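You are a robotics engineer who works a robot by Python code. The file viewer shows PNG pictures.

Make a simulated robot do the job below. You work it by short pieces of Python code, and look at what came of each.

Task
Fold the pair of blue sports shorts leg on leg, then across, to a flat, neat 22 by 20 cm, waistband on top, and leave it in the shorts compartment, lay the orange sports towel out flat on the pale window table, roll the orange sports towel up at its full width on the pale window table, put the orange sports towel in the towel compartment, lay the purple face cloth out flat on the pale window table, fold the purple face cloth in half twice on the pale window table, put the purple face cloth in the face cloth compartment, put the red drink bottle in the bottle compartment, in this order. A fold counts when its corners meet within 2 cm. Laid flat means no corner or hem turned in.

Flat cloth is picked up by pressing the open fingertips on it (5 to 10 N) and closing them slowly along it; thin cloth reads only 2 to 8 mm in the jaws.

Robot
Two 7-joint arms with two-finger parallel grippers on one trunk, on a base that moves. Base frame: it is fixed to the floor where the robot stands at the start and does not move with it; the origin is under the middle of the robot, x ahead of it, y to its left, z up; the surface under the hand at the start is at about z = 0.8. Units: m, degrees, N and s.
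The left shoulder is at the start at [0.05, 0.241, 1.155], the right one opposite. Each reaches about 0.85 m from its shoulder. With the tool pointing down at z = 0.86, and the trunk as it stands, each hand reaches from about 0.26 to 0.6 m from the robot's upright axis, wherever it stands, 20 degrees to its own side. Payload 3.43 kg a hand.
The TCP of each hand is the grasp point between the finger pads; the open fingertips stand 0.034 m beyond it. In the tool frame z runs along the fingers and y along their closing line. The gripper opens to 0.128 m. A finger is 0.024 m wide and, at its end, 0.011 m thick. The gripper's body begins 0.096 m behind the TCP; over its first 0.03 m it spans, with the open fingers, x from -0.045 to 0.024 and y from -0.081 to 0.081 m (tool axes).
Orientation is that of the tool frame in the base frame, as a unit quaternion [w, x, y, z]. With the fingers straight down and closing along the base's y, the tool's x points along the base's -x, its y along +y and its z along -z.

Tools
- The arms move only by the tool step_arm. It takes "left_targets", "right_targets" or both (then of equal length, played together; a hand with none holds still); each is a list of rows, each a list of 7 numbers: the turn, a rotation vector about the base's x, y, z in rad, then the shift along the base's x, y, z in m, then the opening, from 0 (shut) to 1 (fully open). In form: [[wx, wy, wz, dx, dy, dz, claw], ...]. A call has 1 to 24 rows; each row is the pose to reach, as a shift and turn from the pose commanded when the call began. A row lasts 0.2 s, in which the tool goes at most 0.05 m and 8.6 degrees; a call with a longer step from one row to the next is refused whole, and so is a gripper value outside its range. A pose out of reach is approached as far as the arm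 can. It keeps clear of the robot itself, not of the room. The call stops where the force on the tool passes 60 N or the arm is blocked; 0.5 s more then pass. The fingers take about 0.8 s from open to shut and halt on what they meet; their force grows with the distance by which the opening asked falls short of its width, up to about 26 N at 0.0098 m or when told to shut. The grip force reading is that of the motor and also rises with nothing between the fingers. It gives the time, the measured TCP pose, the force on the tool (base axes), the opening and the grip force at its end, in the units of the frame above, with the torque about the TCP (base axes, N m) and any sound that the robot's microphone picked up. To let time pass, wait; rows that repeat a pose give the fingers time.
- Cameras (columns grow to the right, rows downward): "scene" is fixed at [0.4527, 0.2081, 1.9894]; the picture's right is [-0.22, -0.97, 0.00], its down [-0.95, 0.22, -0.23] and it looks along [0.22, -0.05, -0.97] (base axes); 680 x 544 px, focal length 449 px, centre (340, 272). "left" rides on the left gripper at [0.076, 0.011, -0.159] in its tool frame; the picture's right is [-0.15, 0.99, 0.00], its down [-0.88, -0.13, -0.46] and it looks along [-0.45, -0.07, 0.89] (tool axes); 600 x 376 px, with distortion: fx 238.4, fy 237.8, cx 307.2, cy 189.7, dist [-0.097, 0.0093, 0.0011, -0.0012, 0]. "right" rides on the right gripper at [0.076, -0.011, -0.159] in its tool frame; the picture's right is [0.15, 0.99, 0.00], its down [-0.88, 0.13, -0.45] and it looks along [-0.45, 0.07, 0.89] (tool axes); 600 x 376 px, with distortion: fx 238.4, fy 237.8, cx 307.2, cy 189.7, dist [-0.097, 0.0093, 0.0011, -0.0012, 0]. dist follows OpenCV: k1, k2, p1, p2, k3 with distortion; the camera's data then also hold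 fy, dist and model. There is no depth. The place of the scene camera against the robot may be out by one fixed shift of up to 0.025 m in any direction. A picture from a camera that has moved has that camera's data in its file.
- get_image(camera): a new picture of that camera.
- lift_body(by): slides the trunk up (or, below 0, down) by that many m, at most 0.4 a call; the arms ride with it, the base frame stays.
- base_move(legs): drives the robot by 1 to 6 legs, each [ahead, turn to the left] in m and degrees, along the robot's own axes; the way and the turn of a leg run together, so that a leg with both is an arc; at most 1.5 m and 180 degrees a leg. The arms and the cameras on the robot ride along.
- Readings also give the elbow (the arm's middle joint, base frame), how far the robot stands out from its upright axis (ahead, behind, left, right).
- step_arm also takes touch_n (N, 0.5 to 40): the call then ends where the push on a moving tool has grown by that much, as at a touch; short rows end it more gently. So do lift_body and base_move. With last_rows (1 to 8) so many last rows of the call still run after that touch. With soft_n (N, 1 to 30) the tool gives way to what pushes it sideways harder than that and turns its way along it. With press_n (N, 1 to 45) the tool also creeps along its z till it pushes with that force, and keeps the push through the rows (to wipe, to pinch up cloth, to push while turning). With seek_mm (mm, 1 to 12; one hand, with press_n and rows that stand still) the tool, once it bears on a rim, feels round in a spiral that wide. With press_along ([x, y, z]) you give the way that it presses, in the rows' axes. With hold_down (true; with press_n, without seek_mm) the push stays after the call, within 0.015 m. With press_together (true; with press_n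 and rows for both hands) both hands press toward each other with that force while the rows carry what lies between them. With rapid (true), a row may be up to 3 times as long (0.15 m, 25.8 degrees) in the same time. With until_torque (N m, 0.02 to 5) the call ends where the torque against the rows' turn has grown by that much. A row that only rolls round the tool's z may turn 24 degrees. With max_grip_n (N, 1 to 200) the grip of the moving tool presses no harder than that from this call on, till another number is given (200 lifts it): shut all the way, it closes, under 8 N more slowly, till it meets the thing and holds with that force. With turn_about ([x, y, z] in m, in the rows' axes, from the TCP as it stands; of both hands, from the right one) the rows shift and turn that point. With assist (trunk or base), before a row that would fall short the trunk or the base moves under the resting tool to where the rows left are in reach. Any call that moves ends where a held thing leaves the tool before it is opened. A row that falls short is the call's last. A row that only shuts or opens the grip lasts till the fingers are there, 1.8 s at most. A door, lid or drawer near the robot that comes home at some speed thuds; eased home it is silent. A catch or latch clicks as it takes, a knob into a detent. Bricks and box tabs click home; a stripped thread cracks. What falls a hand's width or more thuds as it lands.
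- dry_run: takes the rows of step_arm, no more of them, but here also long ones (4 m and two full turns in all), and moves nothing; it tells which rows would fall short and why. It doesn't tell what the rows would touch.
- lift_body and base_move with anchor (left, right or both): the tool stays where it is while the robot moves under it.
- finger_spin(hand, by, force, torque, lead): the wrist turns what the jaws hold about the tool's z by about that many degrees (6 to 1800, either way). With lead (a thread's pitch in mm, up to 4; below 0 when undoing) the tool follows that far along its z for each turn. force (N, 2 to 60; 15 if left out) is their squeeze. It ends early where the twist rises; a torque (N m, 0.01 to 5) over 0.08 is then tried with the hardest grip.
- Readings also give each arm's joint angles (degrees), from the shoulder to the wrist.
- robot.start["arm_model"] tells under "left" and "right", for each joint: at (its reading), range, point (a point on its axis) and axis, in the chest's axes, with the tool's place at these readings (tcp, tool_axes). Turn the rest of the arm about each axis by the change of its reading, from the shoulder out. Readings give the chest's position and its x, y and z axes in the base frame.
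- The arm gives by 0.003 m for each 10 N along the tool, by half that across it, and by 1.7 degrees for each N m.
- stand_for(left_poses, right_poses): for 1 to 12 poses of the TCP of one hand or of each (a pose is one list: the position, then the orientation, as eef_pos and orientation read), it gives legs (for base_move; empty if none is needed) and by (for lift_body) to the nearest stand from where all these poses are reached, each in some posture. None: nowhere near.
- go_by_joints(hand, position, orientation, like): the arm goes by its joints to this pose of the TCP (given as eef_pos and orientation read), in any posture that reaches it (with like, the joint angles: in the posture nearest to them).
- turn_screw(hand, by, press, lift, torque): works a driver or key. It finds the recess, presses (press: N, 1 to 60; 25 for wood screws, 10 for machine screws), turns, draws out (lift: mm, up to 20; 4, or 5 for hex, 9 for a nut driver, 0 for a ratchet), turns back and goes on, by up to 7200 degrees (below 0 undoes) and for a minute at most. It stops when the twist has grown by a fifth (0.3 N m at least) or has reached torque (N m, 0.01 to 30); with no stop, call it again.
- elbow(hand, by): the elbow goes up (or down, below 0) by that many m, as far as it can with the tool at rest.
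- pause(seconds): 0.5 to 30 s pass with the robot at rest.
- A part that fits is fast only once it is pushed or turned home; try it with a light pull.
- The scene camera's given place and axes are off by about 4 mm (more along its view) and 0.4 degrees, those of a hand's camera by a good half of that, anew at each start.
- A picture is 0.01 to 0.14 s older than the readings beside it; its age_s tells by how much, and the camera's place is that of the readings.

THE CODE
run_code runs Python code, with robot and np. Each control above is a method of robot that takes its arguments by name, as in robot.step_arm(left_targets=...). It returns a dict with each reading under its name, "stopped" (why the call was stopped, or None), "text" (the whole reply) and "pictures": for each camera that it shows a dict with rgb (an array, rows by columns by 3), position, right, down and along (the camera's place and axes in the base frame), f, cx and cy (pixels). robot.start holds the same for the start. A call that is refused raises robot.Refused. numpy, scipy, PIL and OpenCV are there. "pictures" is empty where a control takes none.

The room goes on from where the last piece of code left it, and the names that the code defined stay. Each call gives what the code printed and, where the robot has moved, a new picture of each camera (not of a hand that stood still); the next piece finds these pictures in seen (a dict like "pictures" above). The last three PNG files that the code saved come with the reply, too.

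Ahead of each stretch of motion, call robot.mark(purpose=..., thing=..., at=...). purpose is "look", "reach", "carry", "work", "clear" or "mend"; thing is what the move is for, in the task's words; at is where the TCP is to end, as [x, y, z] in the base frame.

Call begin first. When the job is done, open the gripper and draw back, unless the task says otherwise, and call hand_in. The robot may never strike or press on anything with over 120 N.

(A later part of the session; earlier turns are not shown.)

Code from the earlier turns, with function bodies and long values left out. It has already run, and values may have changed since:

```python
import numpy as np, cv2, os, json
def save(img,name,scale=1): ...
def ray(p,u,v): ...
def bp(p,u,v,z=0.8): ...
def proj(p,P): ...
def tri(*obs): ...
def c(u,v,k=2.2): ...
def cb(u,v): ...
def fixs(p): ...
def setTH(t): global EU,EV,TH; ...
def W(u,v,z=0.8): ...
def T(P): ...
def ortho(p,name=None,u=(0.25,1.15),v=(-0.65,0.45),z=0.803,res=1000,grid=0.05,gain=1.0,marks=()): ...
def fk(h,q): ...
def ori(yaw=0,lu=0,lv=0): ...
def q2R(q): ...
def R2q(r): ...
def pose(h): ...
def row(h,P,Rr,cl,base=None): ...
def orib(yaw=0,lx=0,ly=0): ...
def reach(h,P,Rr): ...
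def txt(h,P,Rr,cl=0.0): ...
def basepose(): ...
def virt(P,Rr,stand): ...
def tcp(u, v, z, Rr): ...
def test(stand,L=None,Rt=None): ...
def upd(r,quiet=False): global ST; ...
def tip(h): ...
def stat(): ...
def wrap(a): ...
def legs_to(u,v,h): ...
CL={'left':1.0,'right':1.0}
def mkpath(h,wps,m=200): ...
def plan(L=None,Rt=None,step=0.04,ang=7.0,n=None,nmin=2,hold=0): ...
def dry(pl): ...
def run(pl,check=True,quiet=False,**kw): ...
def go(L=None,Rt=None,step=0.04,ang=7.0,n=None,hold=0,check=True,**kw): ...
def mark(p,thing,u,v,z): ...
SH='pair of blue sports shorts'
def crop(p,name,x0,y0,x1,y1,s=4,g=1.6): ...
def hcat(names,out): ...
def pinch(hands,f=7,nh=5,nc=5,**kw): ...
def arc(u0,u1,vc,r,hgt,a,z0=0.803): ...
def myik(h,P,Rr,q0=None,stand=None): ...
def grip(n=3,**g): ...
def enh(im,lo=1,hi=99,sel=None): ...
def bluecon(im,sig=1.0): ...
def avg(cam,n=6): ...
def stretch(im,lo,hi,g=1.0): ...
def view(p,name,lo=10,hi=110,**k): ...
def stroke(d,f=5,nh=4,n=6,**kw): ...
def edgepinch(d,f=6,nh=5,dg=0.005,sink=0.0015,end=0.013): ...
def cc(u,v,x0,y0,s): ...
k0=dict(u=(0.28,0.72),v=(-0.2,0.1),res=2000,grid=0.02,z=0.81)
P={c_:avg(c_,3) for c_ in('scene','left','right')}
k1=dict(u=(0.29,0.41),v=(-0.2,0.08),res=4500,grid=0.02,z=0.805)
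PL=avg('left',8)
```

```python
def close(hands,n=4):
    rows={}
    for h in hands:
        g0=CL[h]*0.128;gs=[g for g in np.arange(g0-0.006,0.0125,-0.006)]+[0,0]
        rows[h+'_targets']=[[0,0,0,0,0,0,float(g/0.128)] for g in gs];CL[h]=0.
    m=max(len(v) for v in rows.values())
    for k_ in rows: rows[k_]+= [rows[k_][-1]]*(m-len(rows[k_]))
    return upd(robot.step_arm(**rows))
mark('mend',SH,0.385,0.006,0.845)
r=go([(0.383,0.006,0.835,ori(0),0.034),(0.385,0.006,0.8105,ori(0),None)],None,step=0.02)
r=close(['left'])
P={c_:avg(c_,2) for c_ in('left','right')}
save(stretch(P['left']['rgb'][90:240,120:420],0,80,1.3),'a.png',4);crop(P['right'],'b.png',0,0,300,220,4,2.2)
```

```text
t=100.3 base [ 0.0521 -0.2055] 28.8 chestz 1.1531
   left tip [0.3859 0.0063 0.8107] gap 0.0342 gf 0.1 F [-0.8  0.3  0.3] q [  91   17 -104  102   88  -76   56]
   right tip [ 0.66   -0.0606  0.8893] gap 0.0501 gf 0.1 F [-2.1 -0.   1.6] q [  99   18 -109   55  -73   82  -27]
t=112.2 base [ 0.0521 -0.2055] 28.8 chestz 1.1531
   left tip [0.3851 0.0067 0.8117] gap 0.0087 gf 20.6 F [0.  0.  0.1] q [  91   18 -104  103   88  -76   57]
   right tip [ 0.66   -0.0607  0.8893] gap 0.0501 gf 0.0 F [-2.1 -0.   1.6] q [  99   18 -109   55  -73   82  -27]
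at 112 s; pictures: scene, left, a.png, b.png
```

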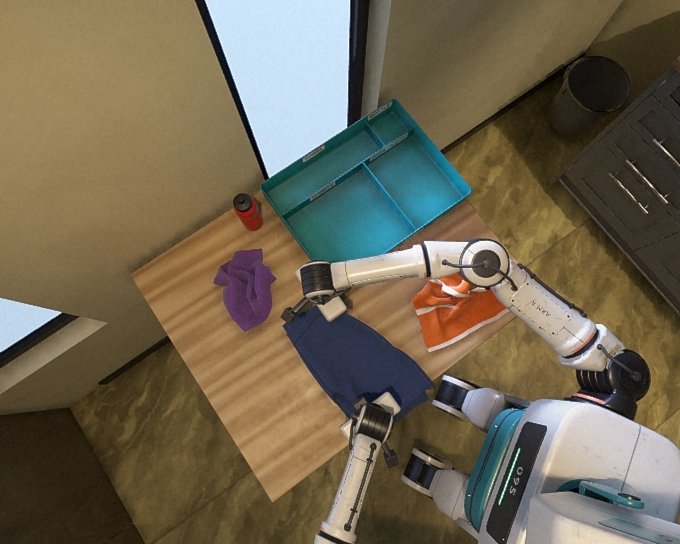

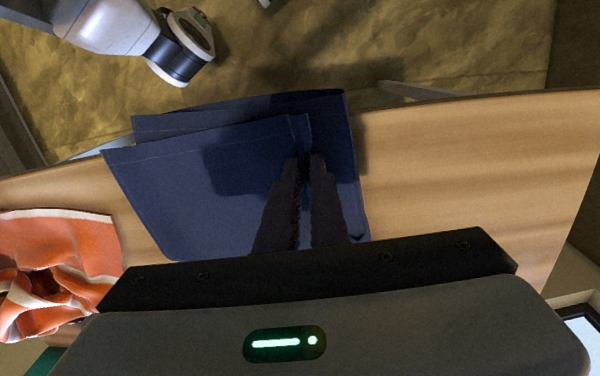

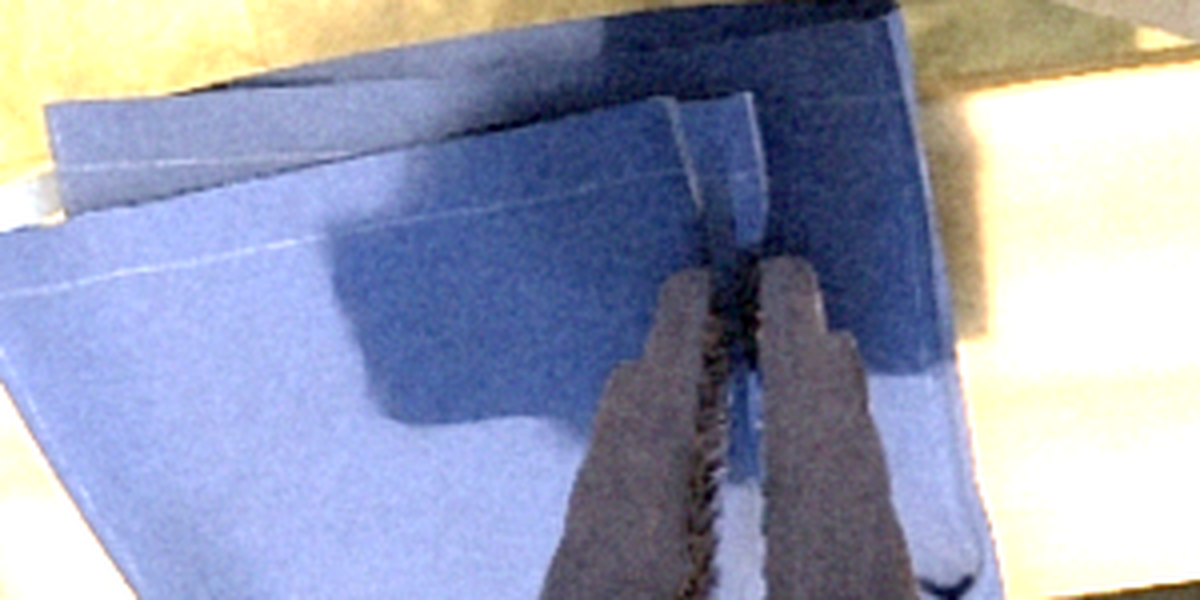

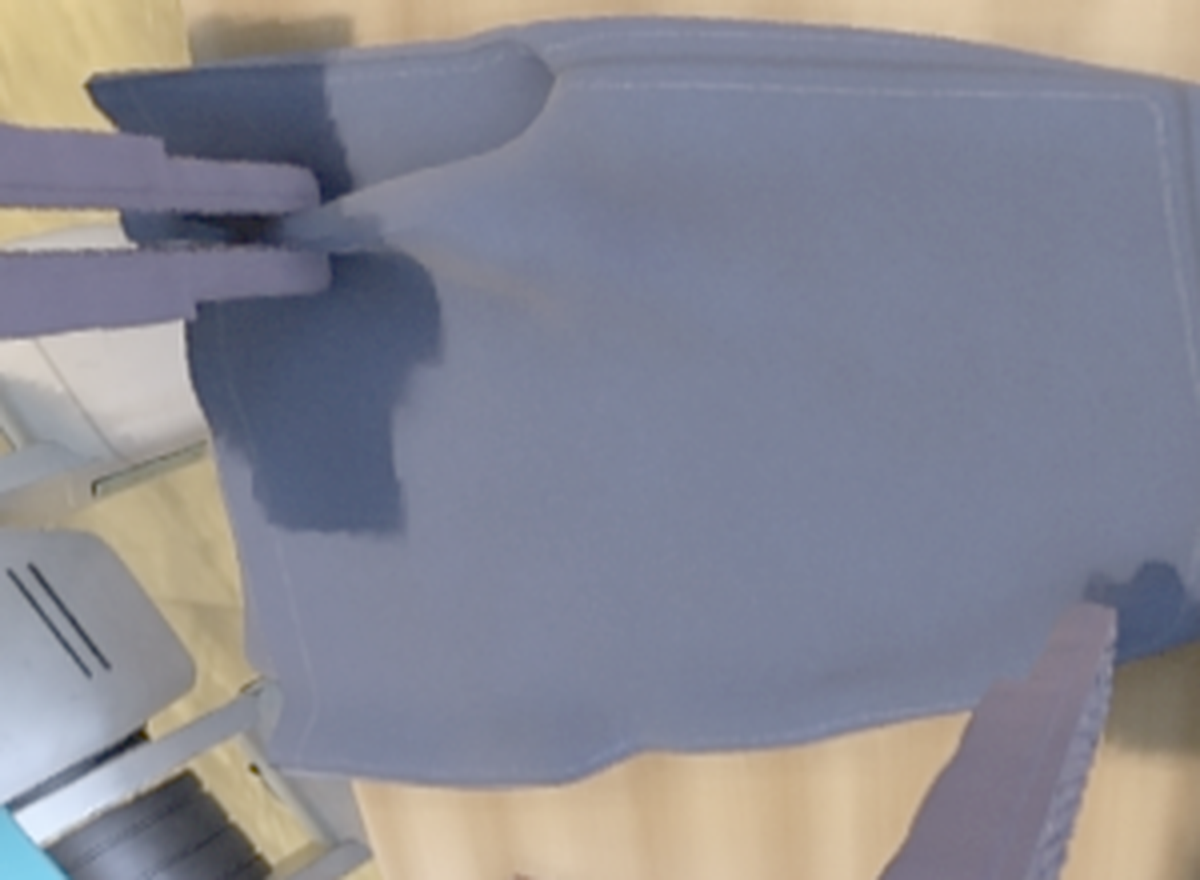

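```python
mark('mend',SH,0.373,0.036,0.855)
r=go([(0.381,0.016,0.820,ori(0),None),(0.373,0.036,0.820,ori(0),None)],None,step=0.008)
P={c_:avg(c_,2) for c_ in('scene','left','right')}
k0=dict(u=(0.28,0.72),v=(-0.2,0.1),res=2000,grid=0.02,z=0.81)
view(P['scene'],'t1.png',25,120,**k0);view(P['right'],'t2.png',5,100,**k0);hcat(['t1.png','t2.png'],'a.png')
save(stretch(P['left']['rgb'][80:250,90:400],0,80,1.3),'b.png',4)
```

```text
t=113.6 base [ 0.0521 -0.2055] 28.8 chestz 1.1557
   left tip [0.3738 0.0355 0.8197] gap 0.0075 gf 17.7 F [ 1.1 -0.7 -0.2] q [  92   22 -105  106   88  -76   55]
   right tip [ 0.66   -0.0608  0.8889] gap 0.0501 gf 0.0 F [-2.3  0.2  1.5] q [  99   18 -109   55  -73   82  -27]
at 114 s; pictures: scene, left, a.png, b.png
```

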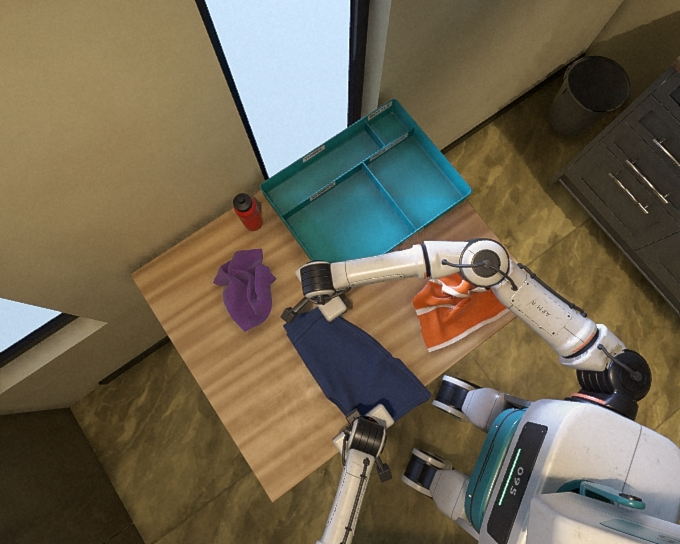

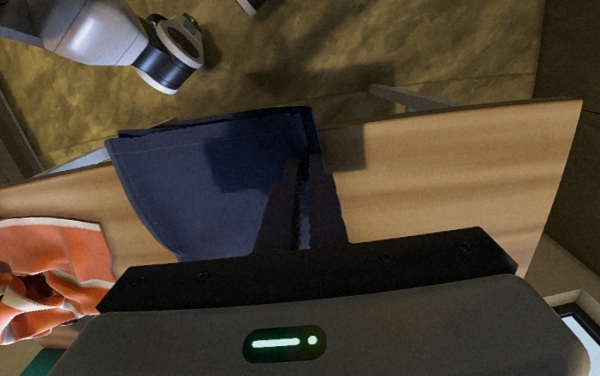

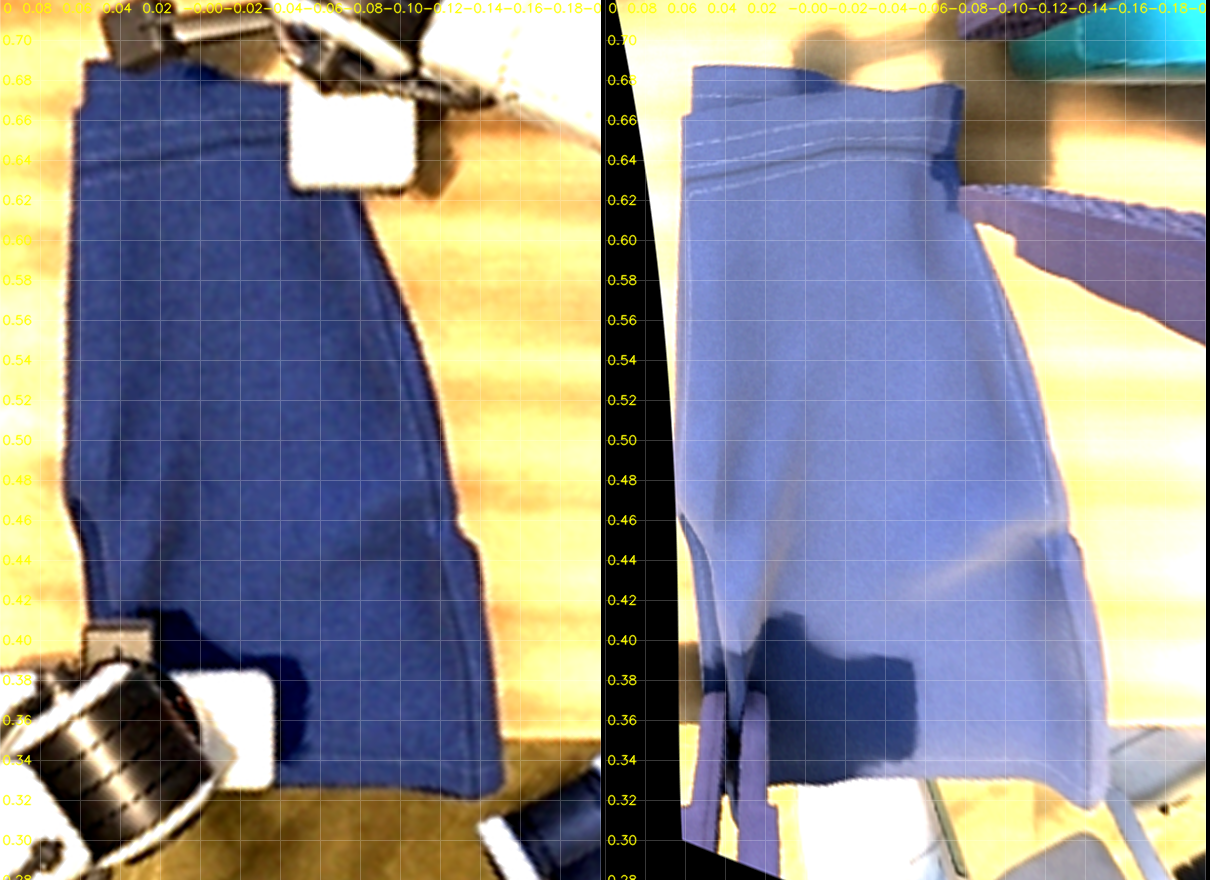

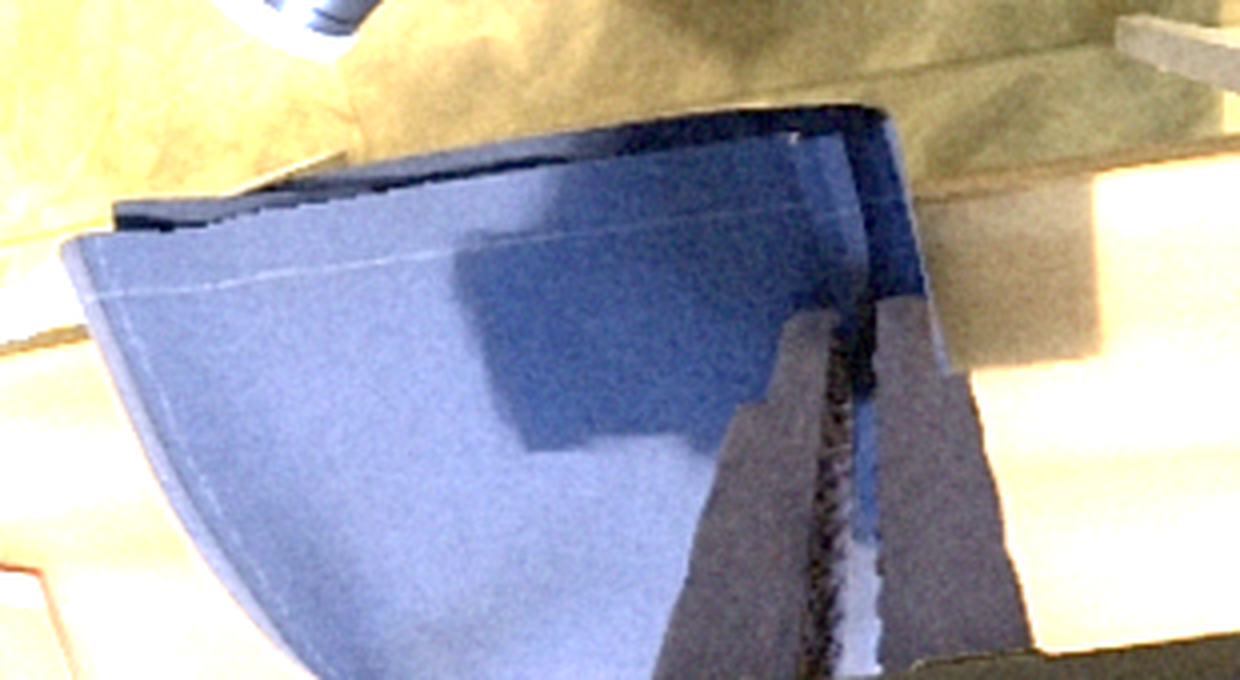

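```python
mark('clear',SH,0.36,0.14,0.95)
r=grip(1,left=0.026)
r=go([(0.373,0.05,0.815,ori(0),None),(0.373,0.085,0.813,ori(0),None),(0.37,0.12,0.86,ori(-10,0,5),None),(0.37,0.15,0.92,ori(-50,-8,20),0.1)],None,step=0.02)
P={c_:avg(c_,2) for c_ in('scene','left','right')}
view(P['scene'],'t1.png',25,120,**k0);view(P['right'],'t2.png',5,100,**k0);hcat(['t1.png','t2.png'],'a.png')
save(stretch(P['left']['rgb'][60:260,150:450],0,90,1.3),'b.png',4)
```

```text
t=117.3 base [ 0.0521 -0.2055] 28.8 chestz 1.1516
   left tip [0.3693 0.1502 0.92  ] gap 0.1005 gf 0.2 F [-0.4  1.5  0.8] q [ 93  53 -91 102 109 -77 -32]
   right tip [ 0.6599 -0.0607  0.8893] gap 0.0501 gf 0.1 F [-2.2  0.1  1.7] q [  99   18 -109   55  -73   83  -27]
at 117 s; pictures: scene, left, a.png, b.png
```

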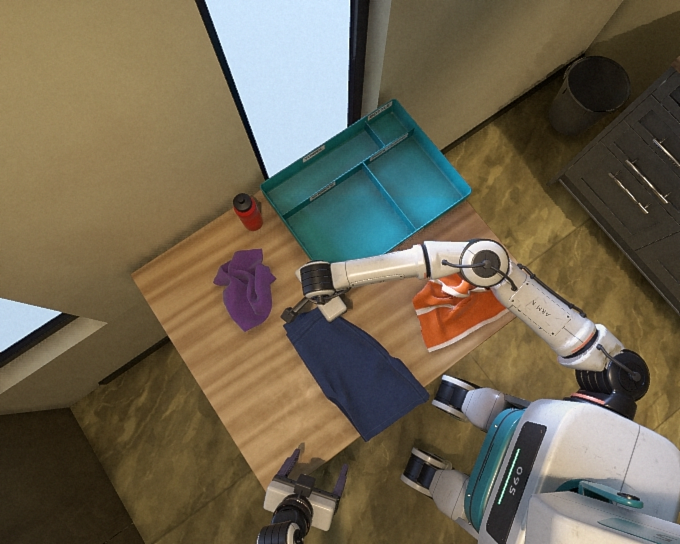

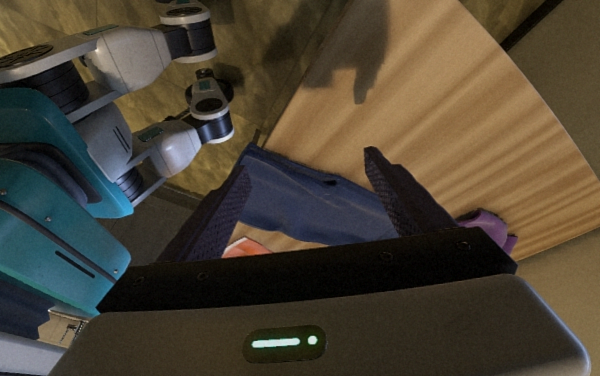

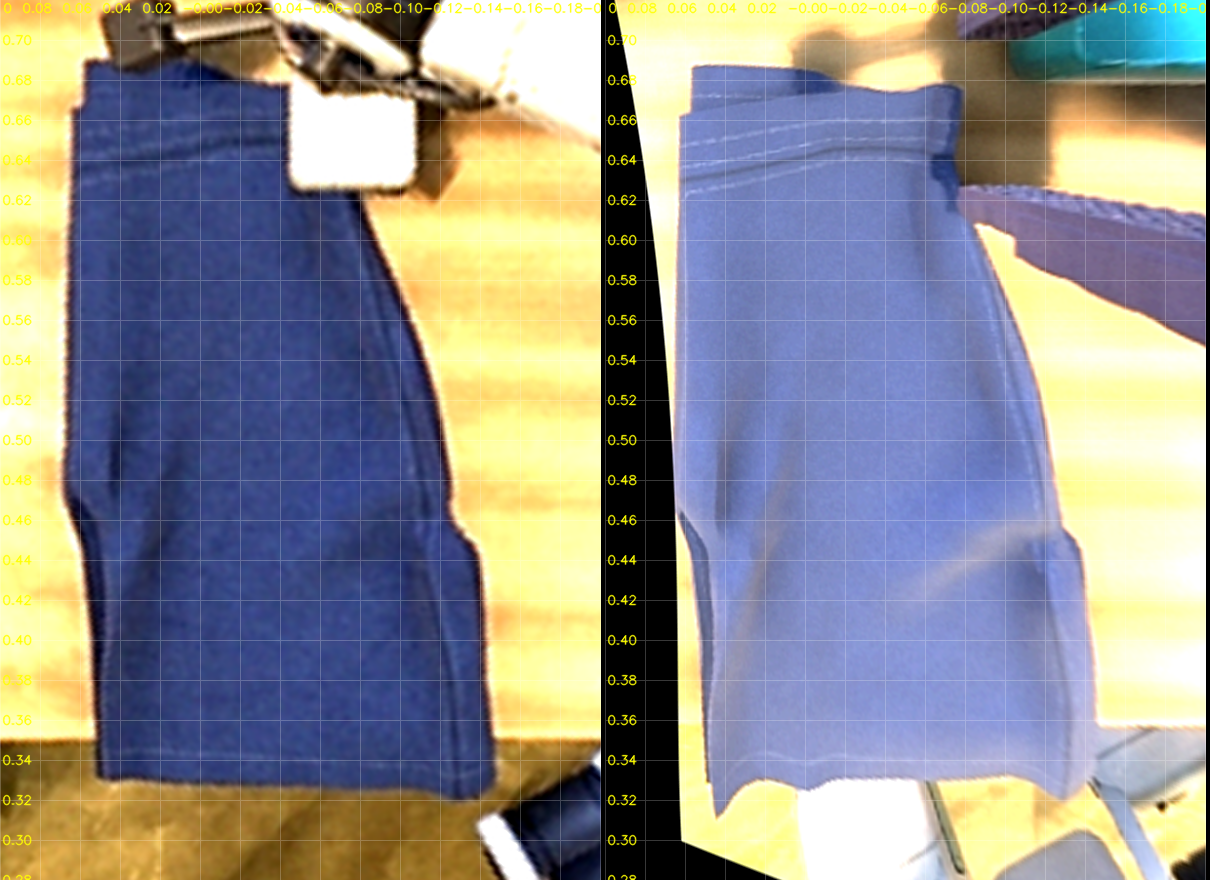

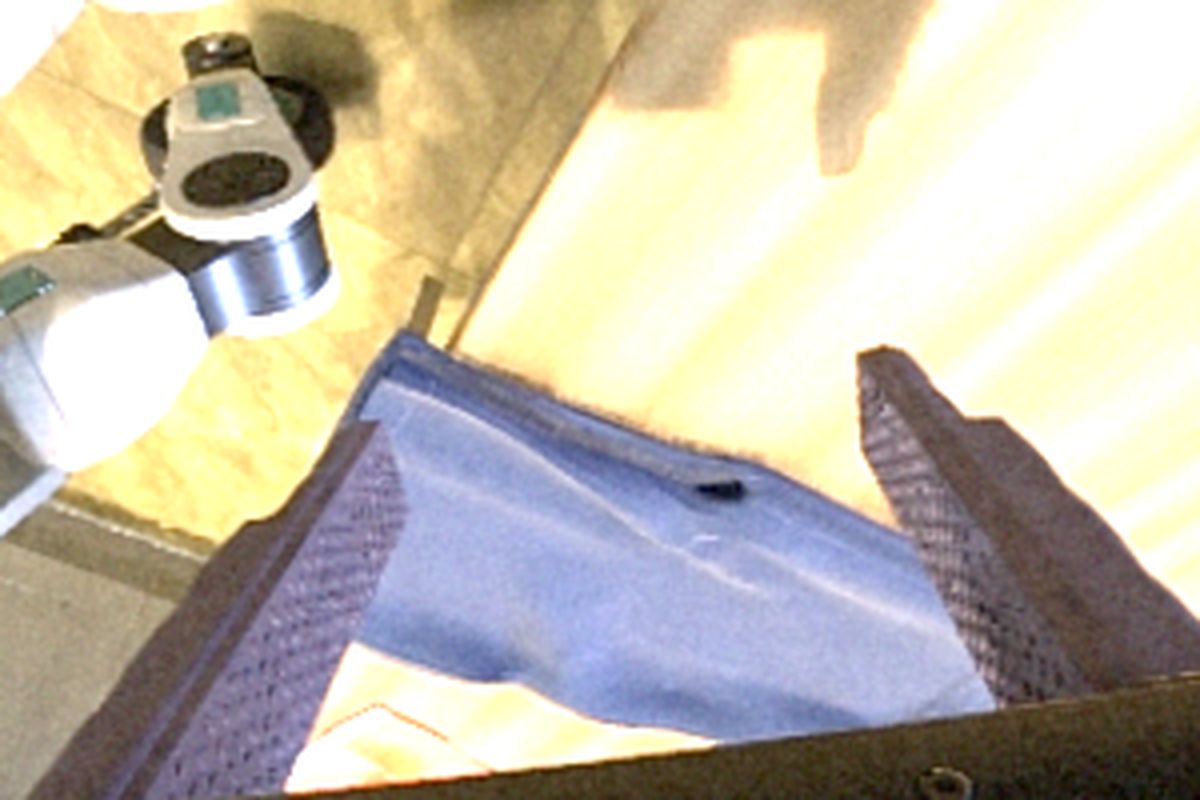

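```python
mark('reach',SH,0.67,-0.015,0.88)
r=go(None,[(0.671,-0.015,0.845,ori(-90,6,0),0.046)],step=0.03)
P={c_:avg(c_,3) for c_ in('right',)}
save(stretch(P['right']['rgb'][30:250,200:420],0,110,1.2),'a.png',5)
view(P['right'],'b.png',5,100,u=(0.6,0.74),v=(-0.1,0.09),res=5000,grid=0.02,z=0.81)
```

```text
NOT RUN: right hand would fall short: row 3 (row 3: the arm is stretched; short by 0.007 m and 1.0 degrees; no clear posture reaches the last pose from here; it does with the base 0.1 m ahead and 0.0 to the left; it does with the tool turned by [14.0, -6.0, -1.0] degrees about the base axes; with assist the robot looks for a place from which the rows are in reach)
at 117 s; pictures: scene, a.png, b.png
```

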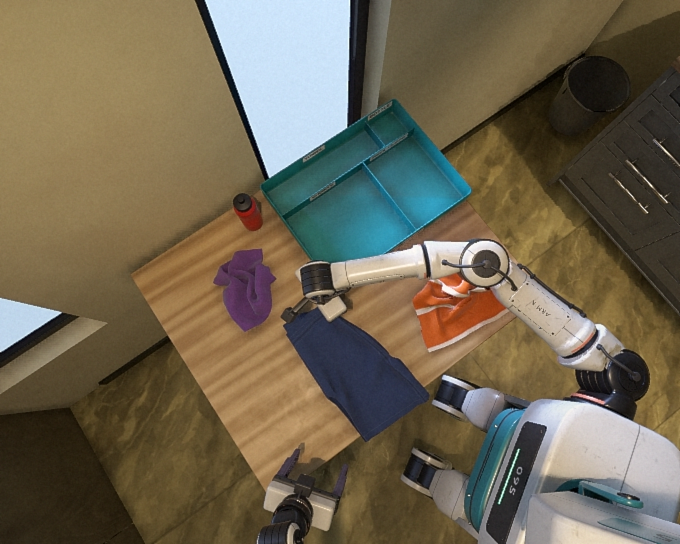

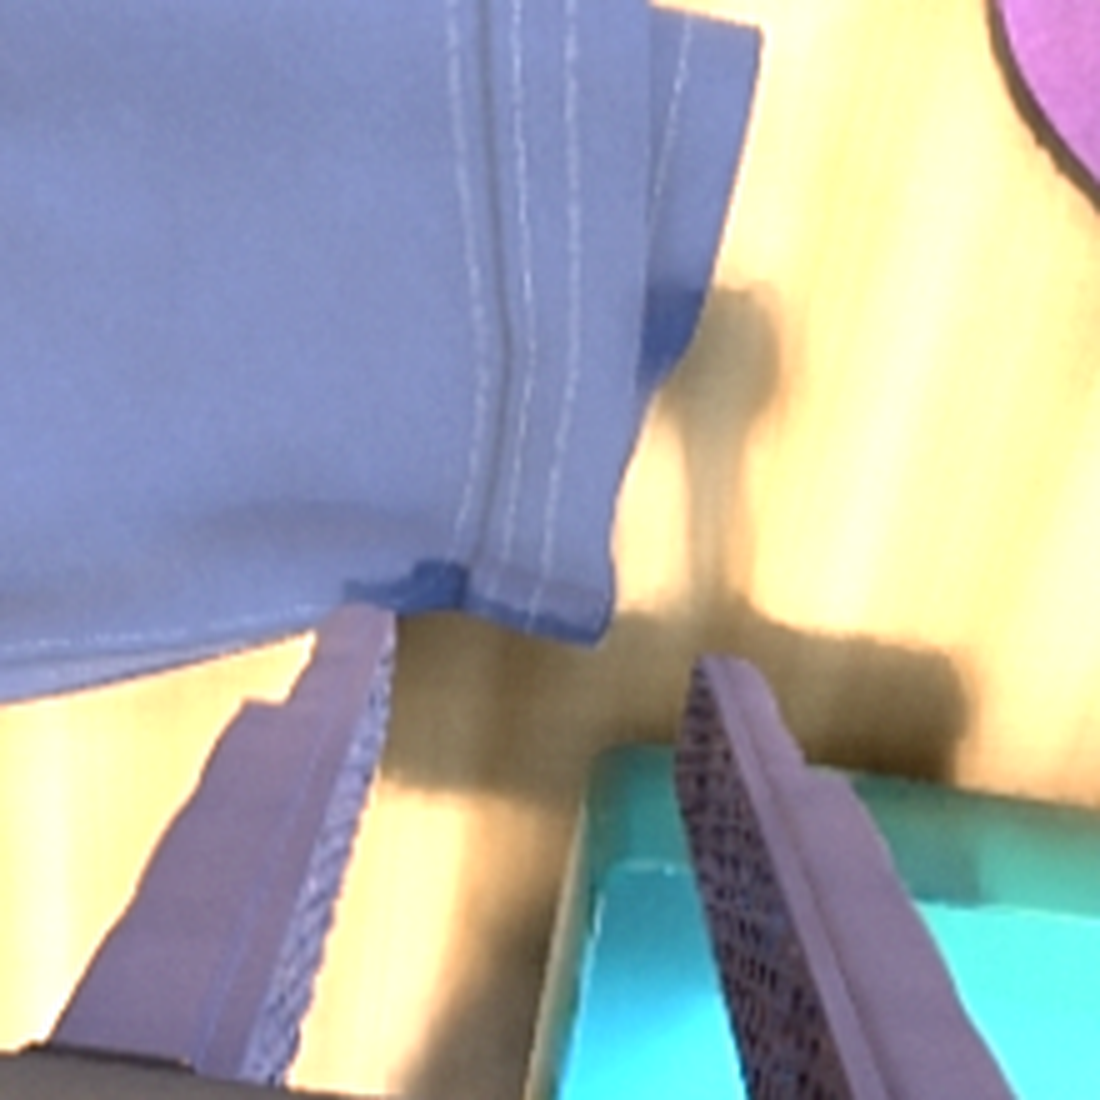

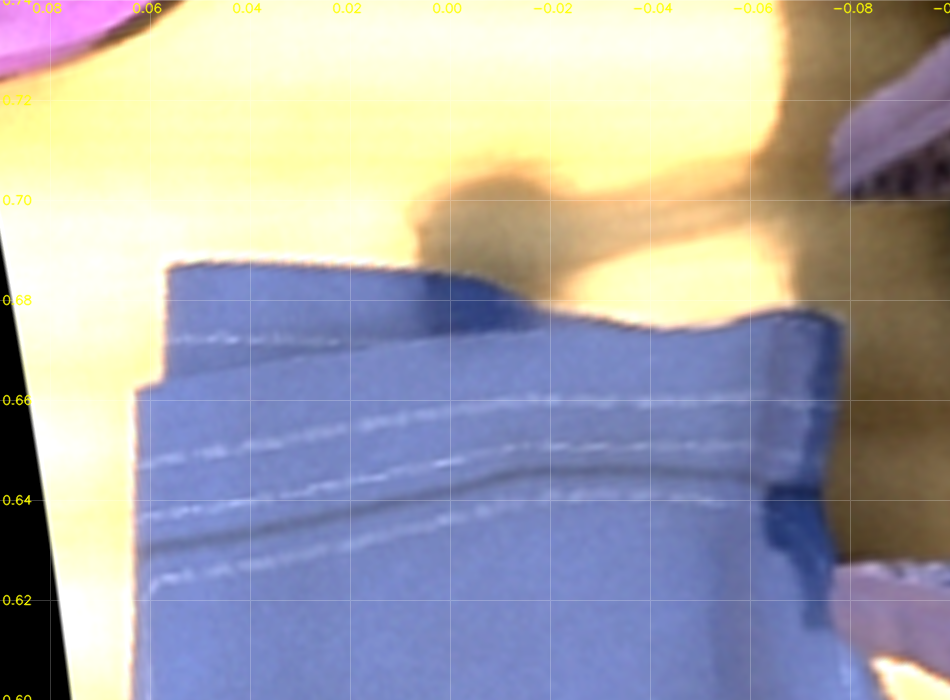

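```python
o=ori(-90,5,-3)
mark('reach',SH,0.648,-0.022,0.84)
r=go(None,[(0.666,-0.022,0.845,o,0.048),(0.666,-0.022,0.8065,o,None)],step=0.025)
if r:
    r=edgepinch({'right':(-1,0)},nh=4)
    mark('work',SH,0.50,-0.02,0.97)
    r=go(None,[(0.64,-0.022,0.85,ori(-90,3,-2),0),(0.60,-0.021,0.92,ori(-90,-2,0),0)],step=0.025)
    P={c_:avg(c_,1) for c_ in('left','right')}
    crop(P['right'],'a.png',60,0,440,240,3.4,2.2);crop(P['left'],'b.png',200,100,500,270,4,2.2)
```

```text
t=118.5 base [ 0.0521 -0.2055] 28.8 chestz 1.1516
   left tip [0.3696 0.1503 0.9198] gap 0.1005 gf 0.0 F [-0.3  3.1  0.3] q [ 93  52 -91 102 109 -77 -31]
   right tip [ 0.6656 -0.0217  0.8066] gap 0.0471 gf 0.2 F [-1.3 -1.3  1.3] q [  87    6 -107   29  -71   80  -40]
t=122.0 base [ 0.0521 -0.2055] 28.8 chestz 1.1516
   left tip [0.3691 0.1501 0.92  ] gap 0.1005 gf 0.1 F [-0.6  2.   0.2] q [ 93  52 -91 102 109 -77 -31]
   right tip [ 0.6479 -0.0213  0.8073] gap 0.0072 gf 19.4 F [ 1.7 -0.2  8.3] q [  88   10 -107   41  -72   77  -33]
t=123.5 base [ 0.0521 -0.2055] 28.8 chestz 1.1516
   left tip [0.3696 0.1504 0.9196] gap 0.1005 gf 0.0 F [0.3 1.3 0.5] q [ 93  52 -91 102 109 -77 -31]
   right tip [ 0.5983 -0.0214  0.9155] gap 0.0066 gf 17.4 F [-0.9  0.5  0.7] q [ 103   16 -107   67  -75   83  -12]
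at 124 s; pictures: scene, right, a.png, b.png
```

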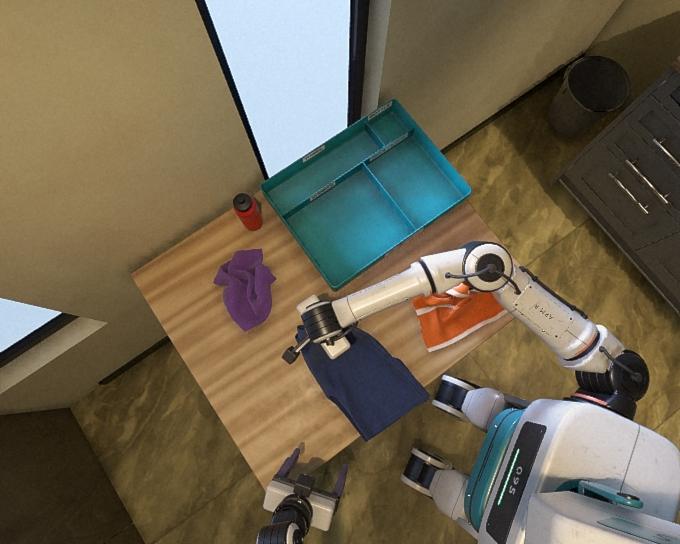

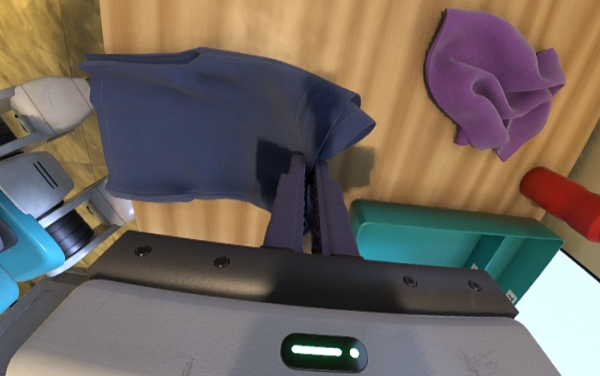

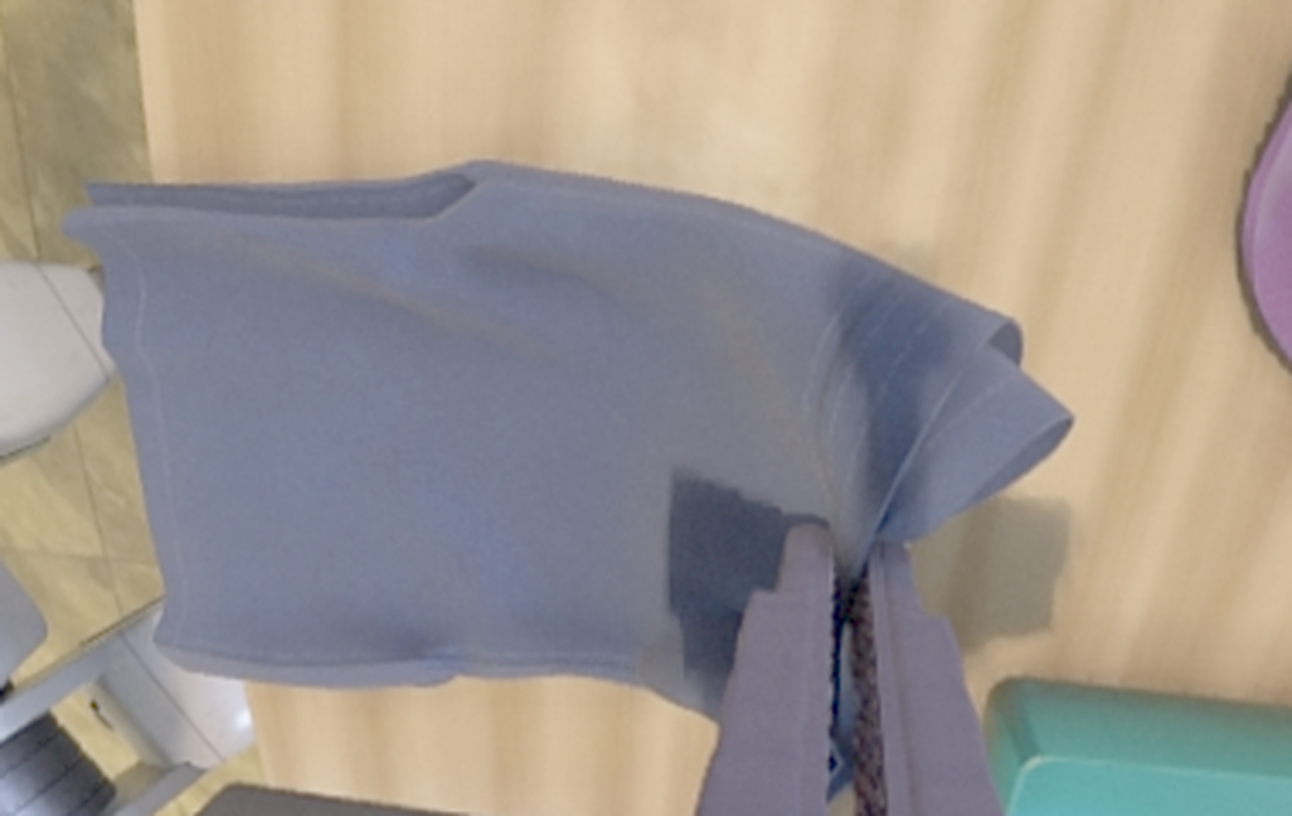

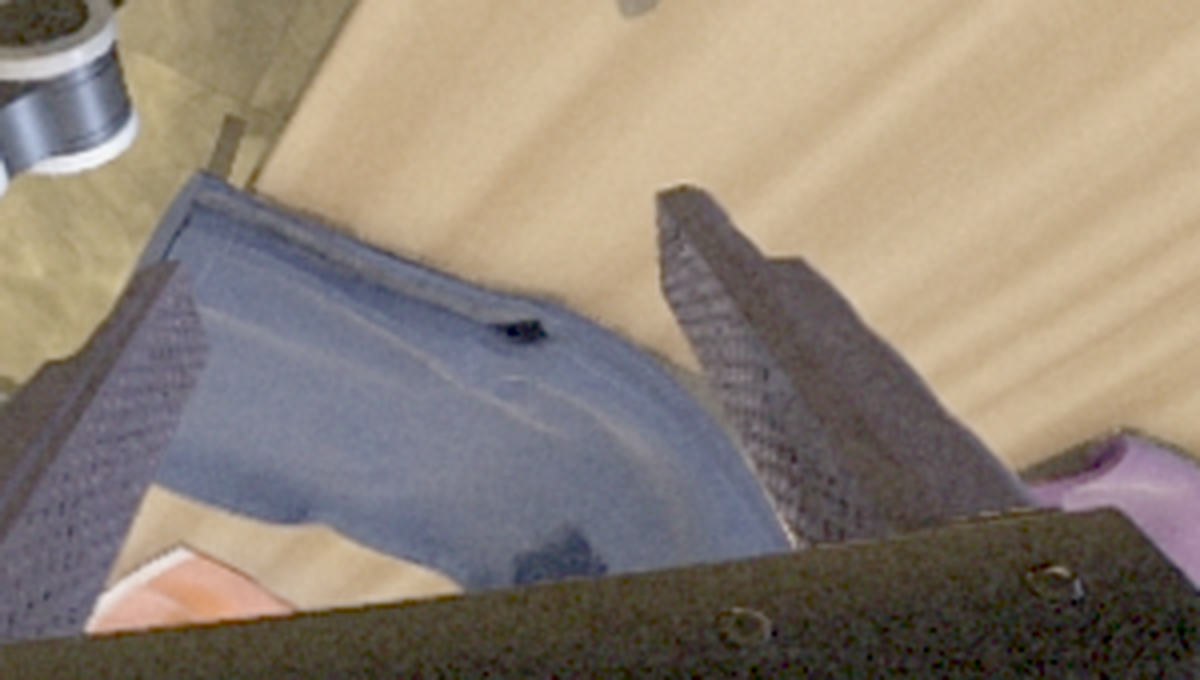

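```python
mark('work',SH,0.345,-0.02,0.86)
r=go(None,[(0.55,-0.021,0.935,ori(-90,-10),0),(0.495,-0.02,0.938,ori(-90,-20),0)],step=0.025)
r=upd(robot.base_move(legs=[[-0.14,0]],anchor='right'))
r=go(None,[(0.43,-0.02,0.915,ori(-90,-32),0),(0.385,-0.02,0.872,ori(-90,-42),0),(0.366,-0.02,0.838,ori(-90,-48),0)],step=0.02,ang=5)
P={c_:avg(c_,1) for c_ in('scene','left','right')}
k2=dict(u=(0.26,0.58),v=(-0.2,0.12),res=2100,grid=0.02,z=0.815)
view(P['scene'],'t1.png',25,120,**k2);view(P['left'],'t2.png',5,100,**k2);hcat(['t1.png','t2.png'],'a.png')
crop(P['right'],'b.png',160,0,520,250,3.4,2.2)
```

```text
t=125.1 base [ 0.0521 -0.2055] 28.8 chestz 1.1539
   left tip [0.3697 0.1503 0.9197] gap 0.1005 gf 0.0 F [0.2 2.1 1.3] q [ 93  52 -91 102 109 -76 -32]
   right tip [ 0.4952 -0.0202  0.938 ] gap 0.0066 gf 17.7 F [ 0.2 -1.2  0.5] q [ 115   12 -111  100  -86   79   24]
t=128.8 base [-0.0723 -0.2722] 29.0 chestz 1.1539
   left tip [0.2487 0.0832 0.9197] gap 0.1005 gf 0.1 F [-0.2  2.5  0.4] q [ 93  53 -91 102 109 -76 -32]
   right tip [ 0.4961 -0.0197  0.9376] gap 0.0066 gf 17.7 F [-0.2 -0.4 -0.3] q [ 106    3 -111   63  -86   79   -3]
t=131.1 base [-0.0723 -0.2723] 29.0 chestz 1.1539
   left tip [0.2439 0.0833 0.9141] gap 0.1017 gf 3.5 F [-9.7  3.9 -8.8] q [ 92  53 -91 104 108 -76 -32]
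   right tip [ 0.3688 -0.0189  0.8406] gap 0.0063 gf 16.7 F [10.5 -1.   8.9] q [  97  -12 -119   88 -116   89   47]
at 131 s; pictures: scene, right, left, a.png, b.png
```

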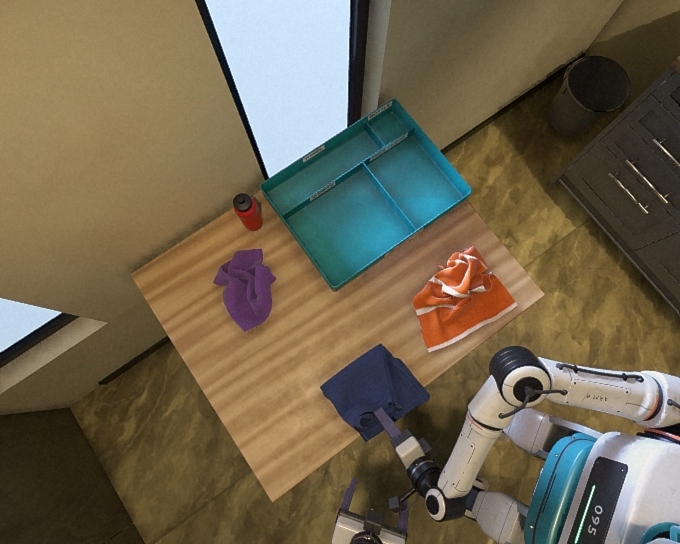

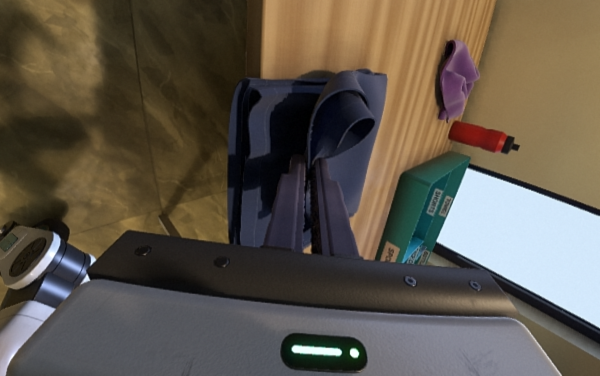

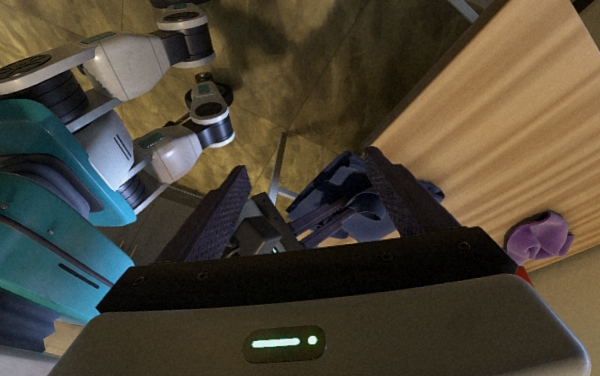

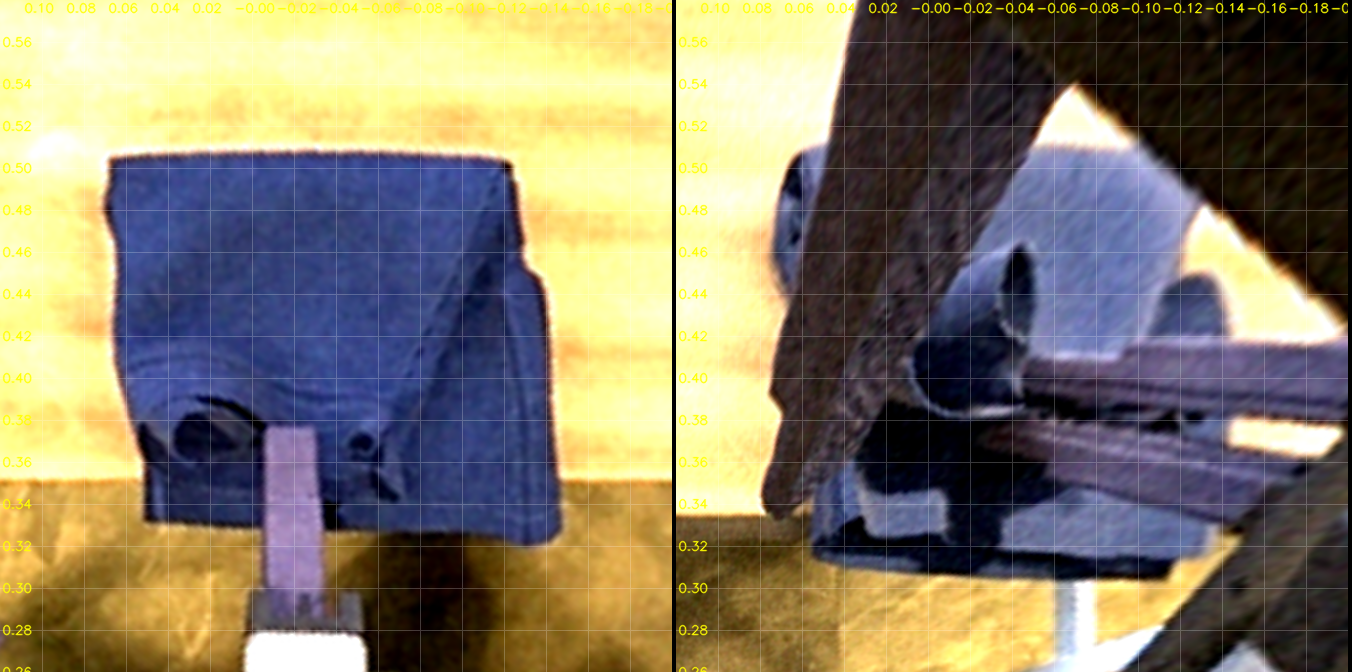

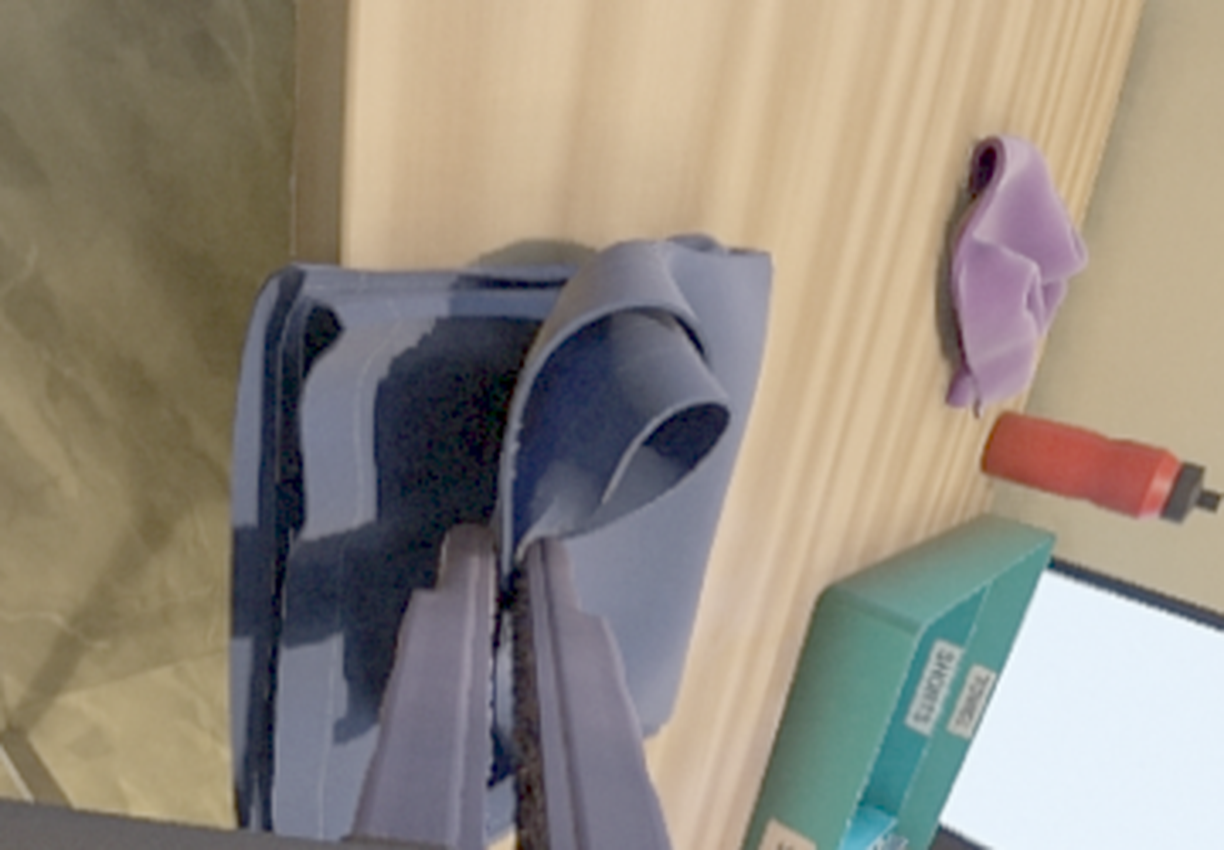

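```python
mark('mend','left hand clear of the right hand',0.24,0.2,0.95)
r=go([(0.228,0.10,0.905,None,None),(0.225,0.16,0.905,None,None),(0.24,0.20,0.92,ori(-70,-10,25),None)],None,step=0.03,check=False)
mark('work',SH,0.335,-0.02,0.85)
r=go(None,[(0.362,-0.02,0.828,ori(-90,-52),0)],step=0.01,ang=3,check=False)
mark('clear',SH,0.27,-0.03,0.90)
r=grip(1,right=0.026)
r=go(None,[(0.335,-0.02,0.84,None,None),(0.30,-0.03,0.865,None,None)],step=0.014,check=False)
P={c_:avg(c_,1) for c_ in('scene','left','right')}
view(P['scene'],'t1.png',25,120,**k2);view(P['left'],'t2.png',5,100,**k2);hcat(['t1.png','t2.png'],'a.png')
crop(P['right'],'b.png',200,20,520,250,4,2.2)
```

```text
t=132.9 base [-0.0723 -0.2723] 29.0 chestz 1.1537
   left tip [0.2448 0.1999 0.9259] gap 0.1005 gf 0.0 F [0.  1.9 0. ] q [ 90  56 -87  80 116 -85 -75]
   right tip [ 0.3653 -0.0201  0.8385] gap 0.0063 gf 17.1 F [-0.2  0.5 -0.4] q [  97  -15 -122   88 -117   91   48]
t=133.8 base [-0.0723 -0.2723] 29.0 chestz 1.154
   left tip [0.2448 0.1995 0.9256] gap 0.1005 gf 0.1 F [0.1 1.6 0.2] q [ 90  56 -87  80 116 -85 -75]
   right tip [ 0.3631 -0.0197  0.828 ] gap 0.0063 gf 16.5 F [-0.6  2.1 -0.4] q [  92  -16 -122   86 -123   95   49]
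t=140.6 base [-0.0723 -0.2723] 29.0 chestz 1.1542
   left tip [0.2449 0.1995 0.9255] gap 0.1005 gf 0.0 F [-0.1  1.3  0.3] q [ 90  56 -87  80 116 -85 -75]
   right tip [ 0.2995 -0.03    0.865 ] gap 0.0264 gf 0.0 F [ 0.2  0.9 -1.1] q [  89  -18 -112   93 -124  110   51]
at 141 s; pictures: scene, right, left, a.png, b.png
```

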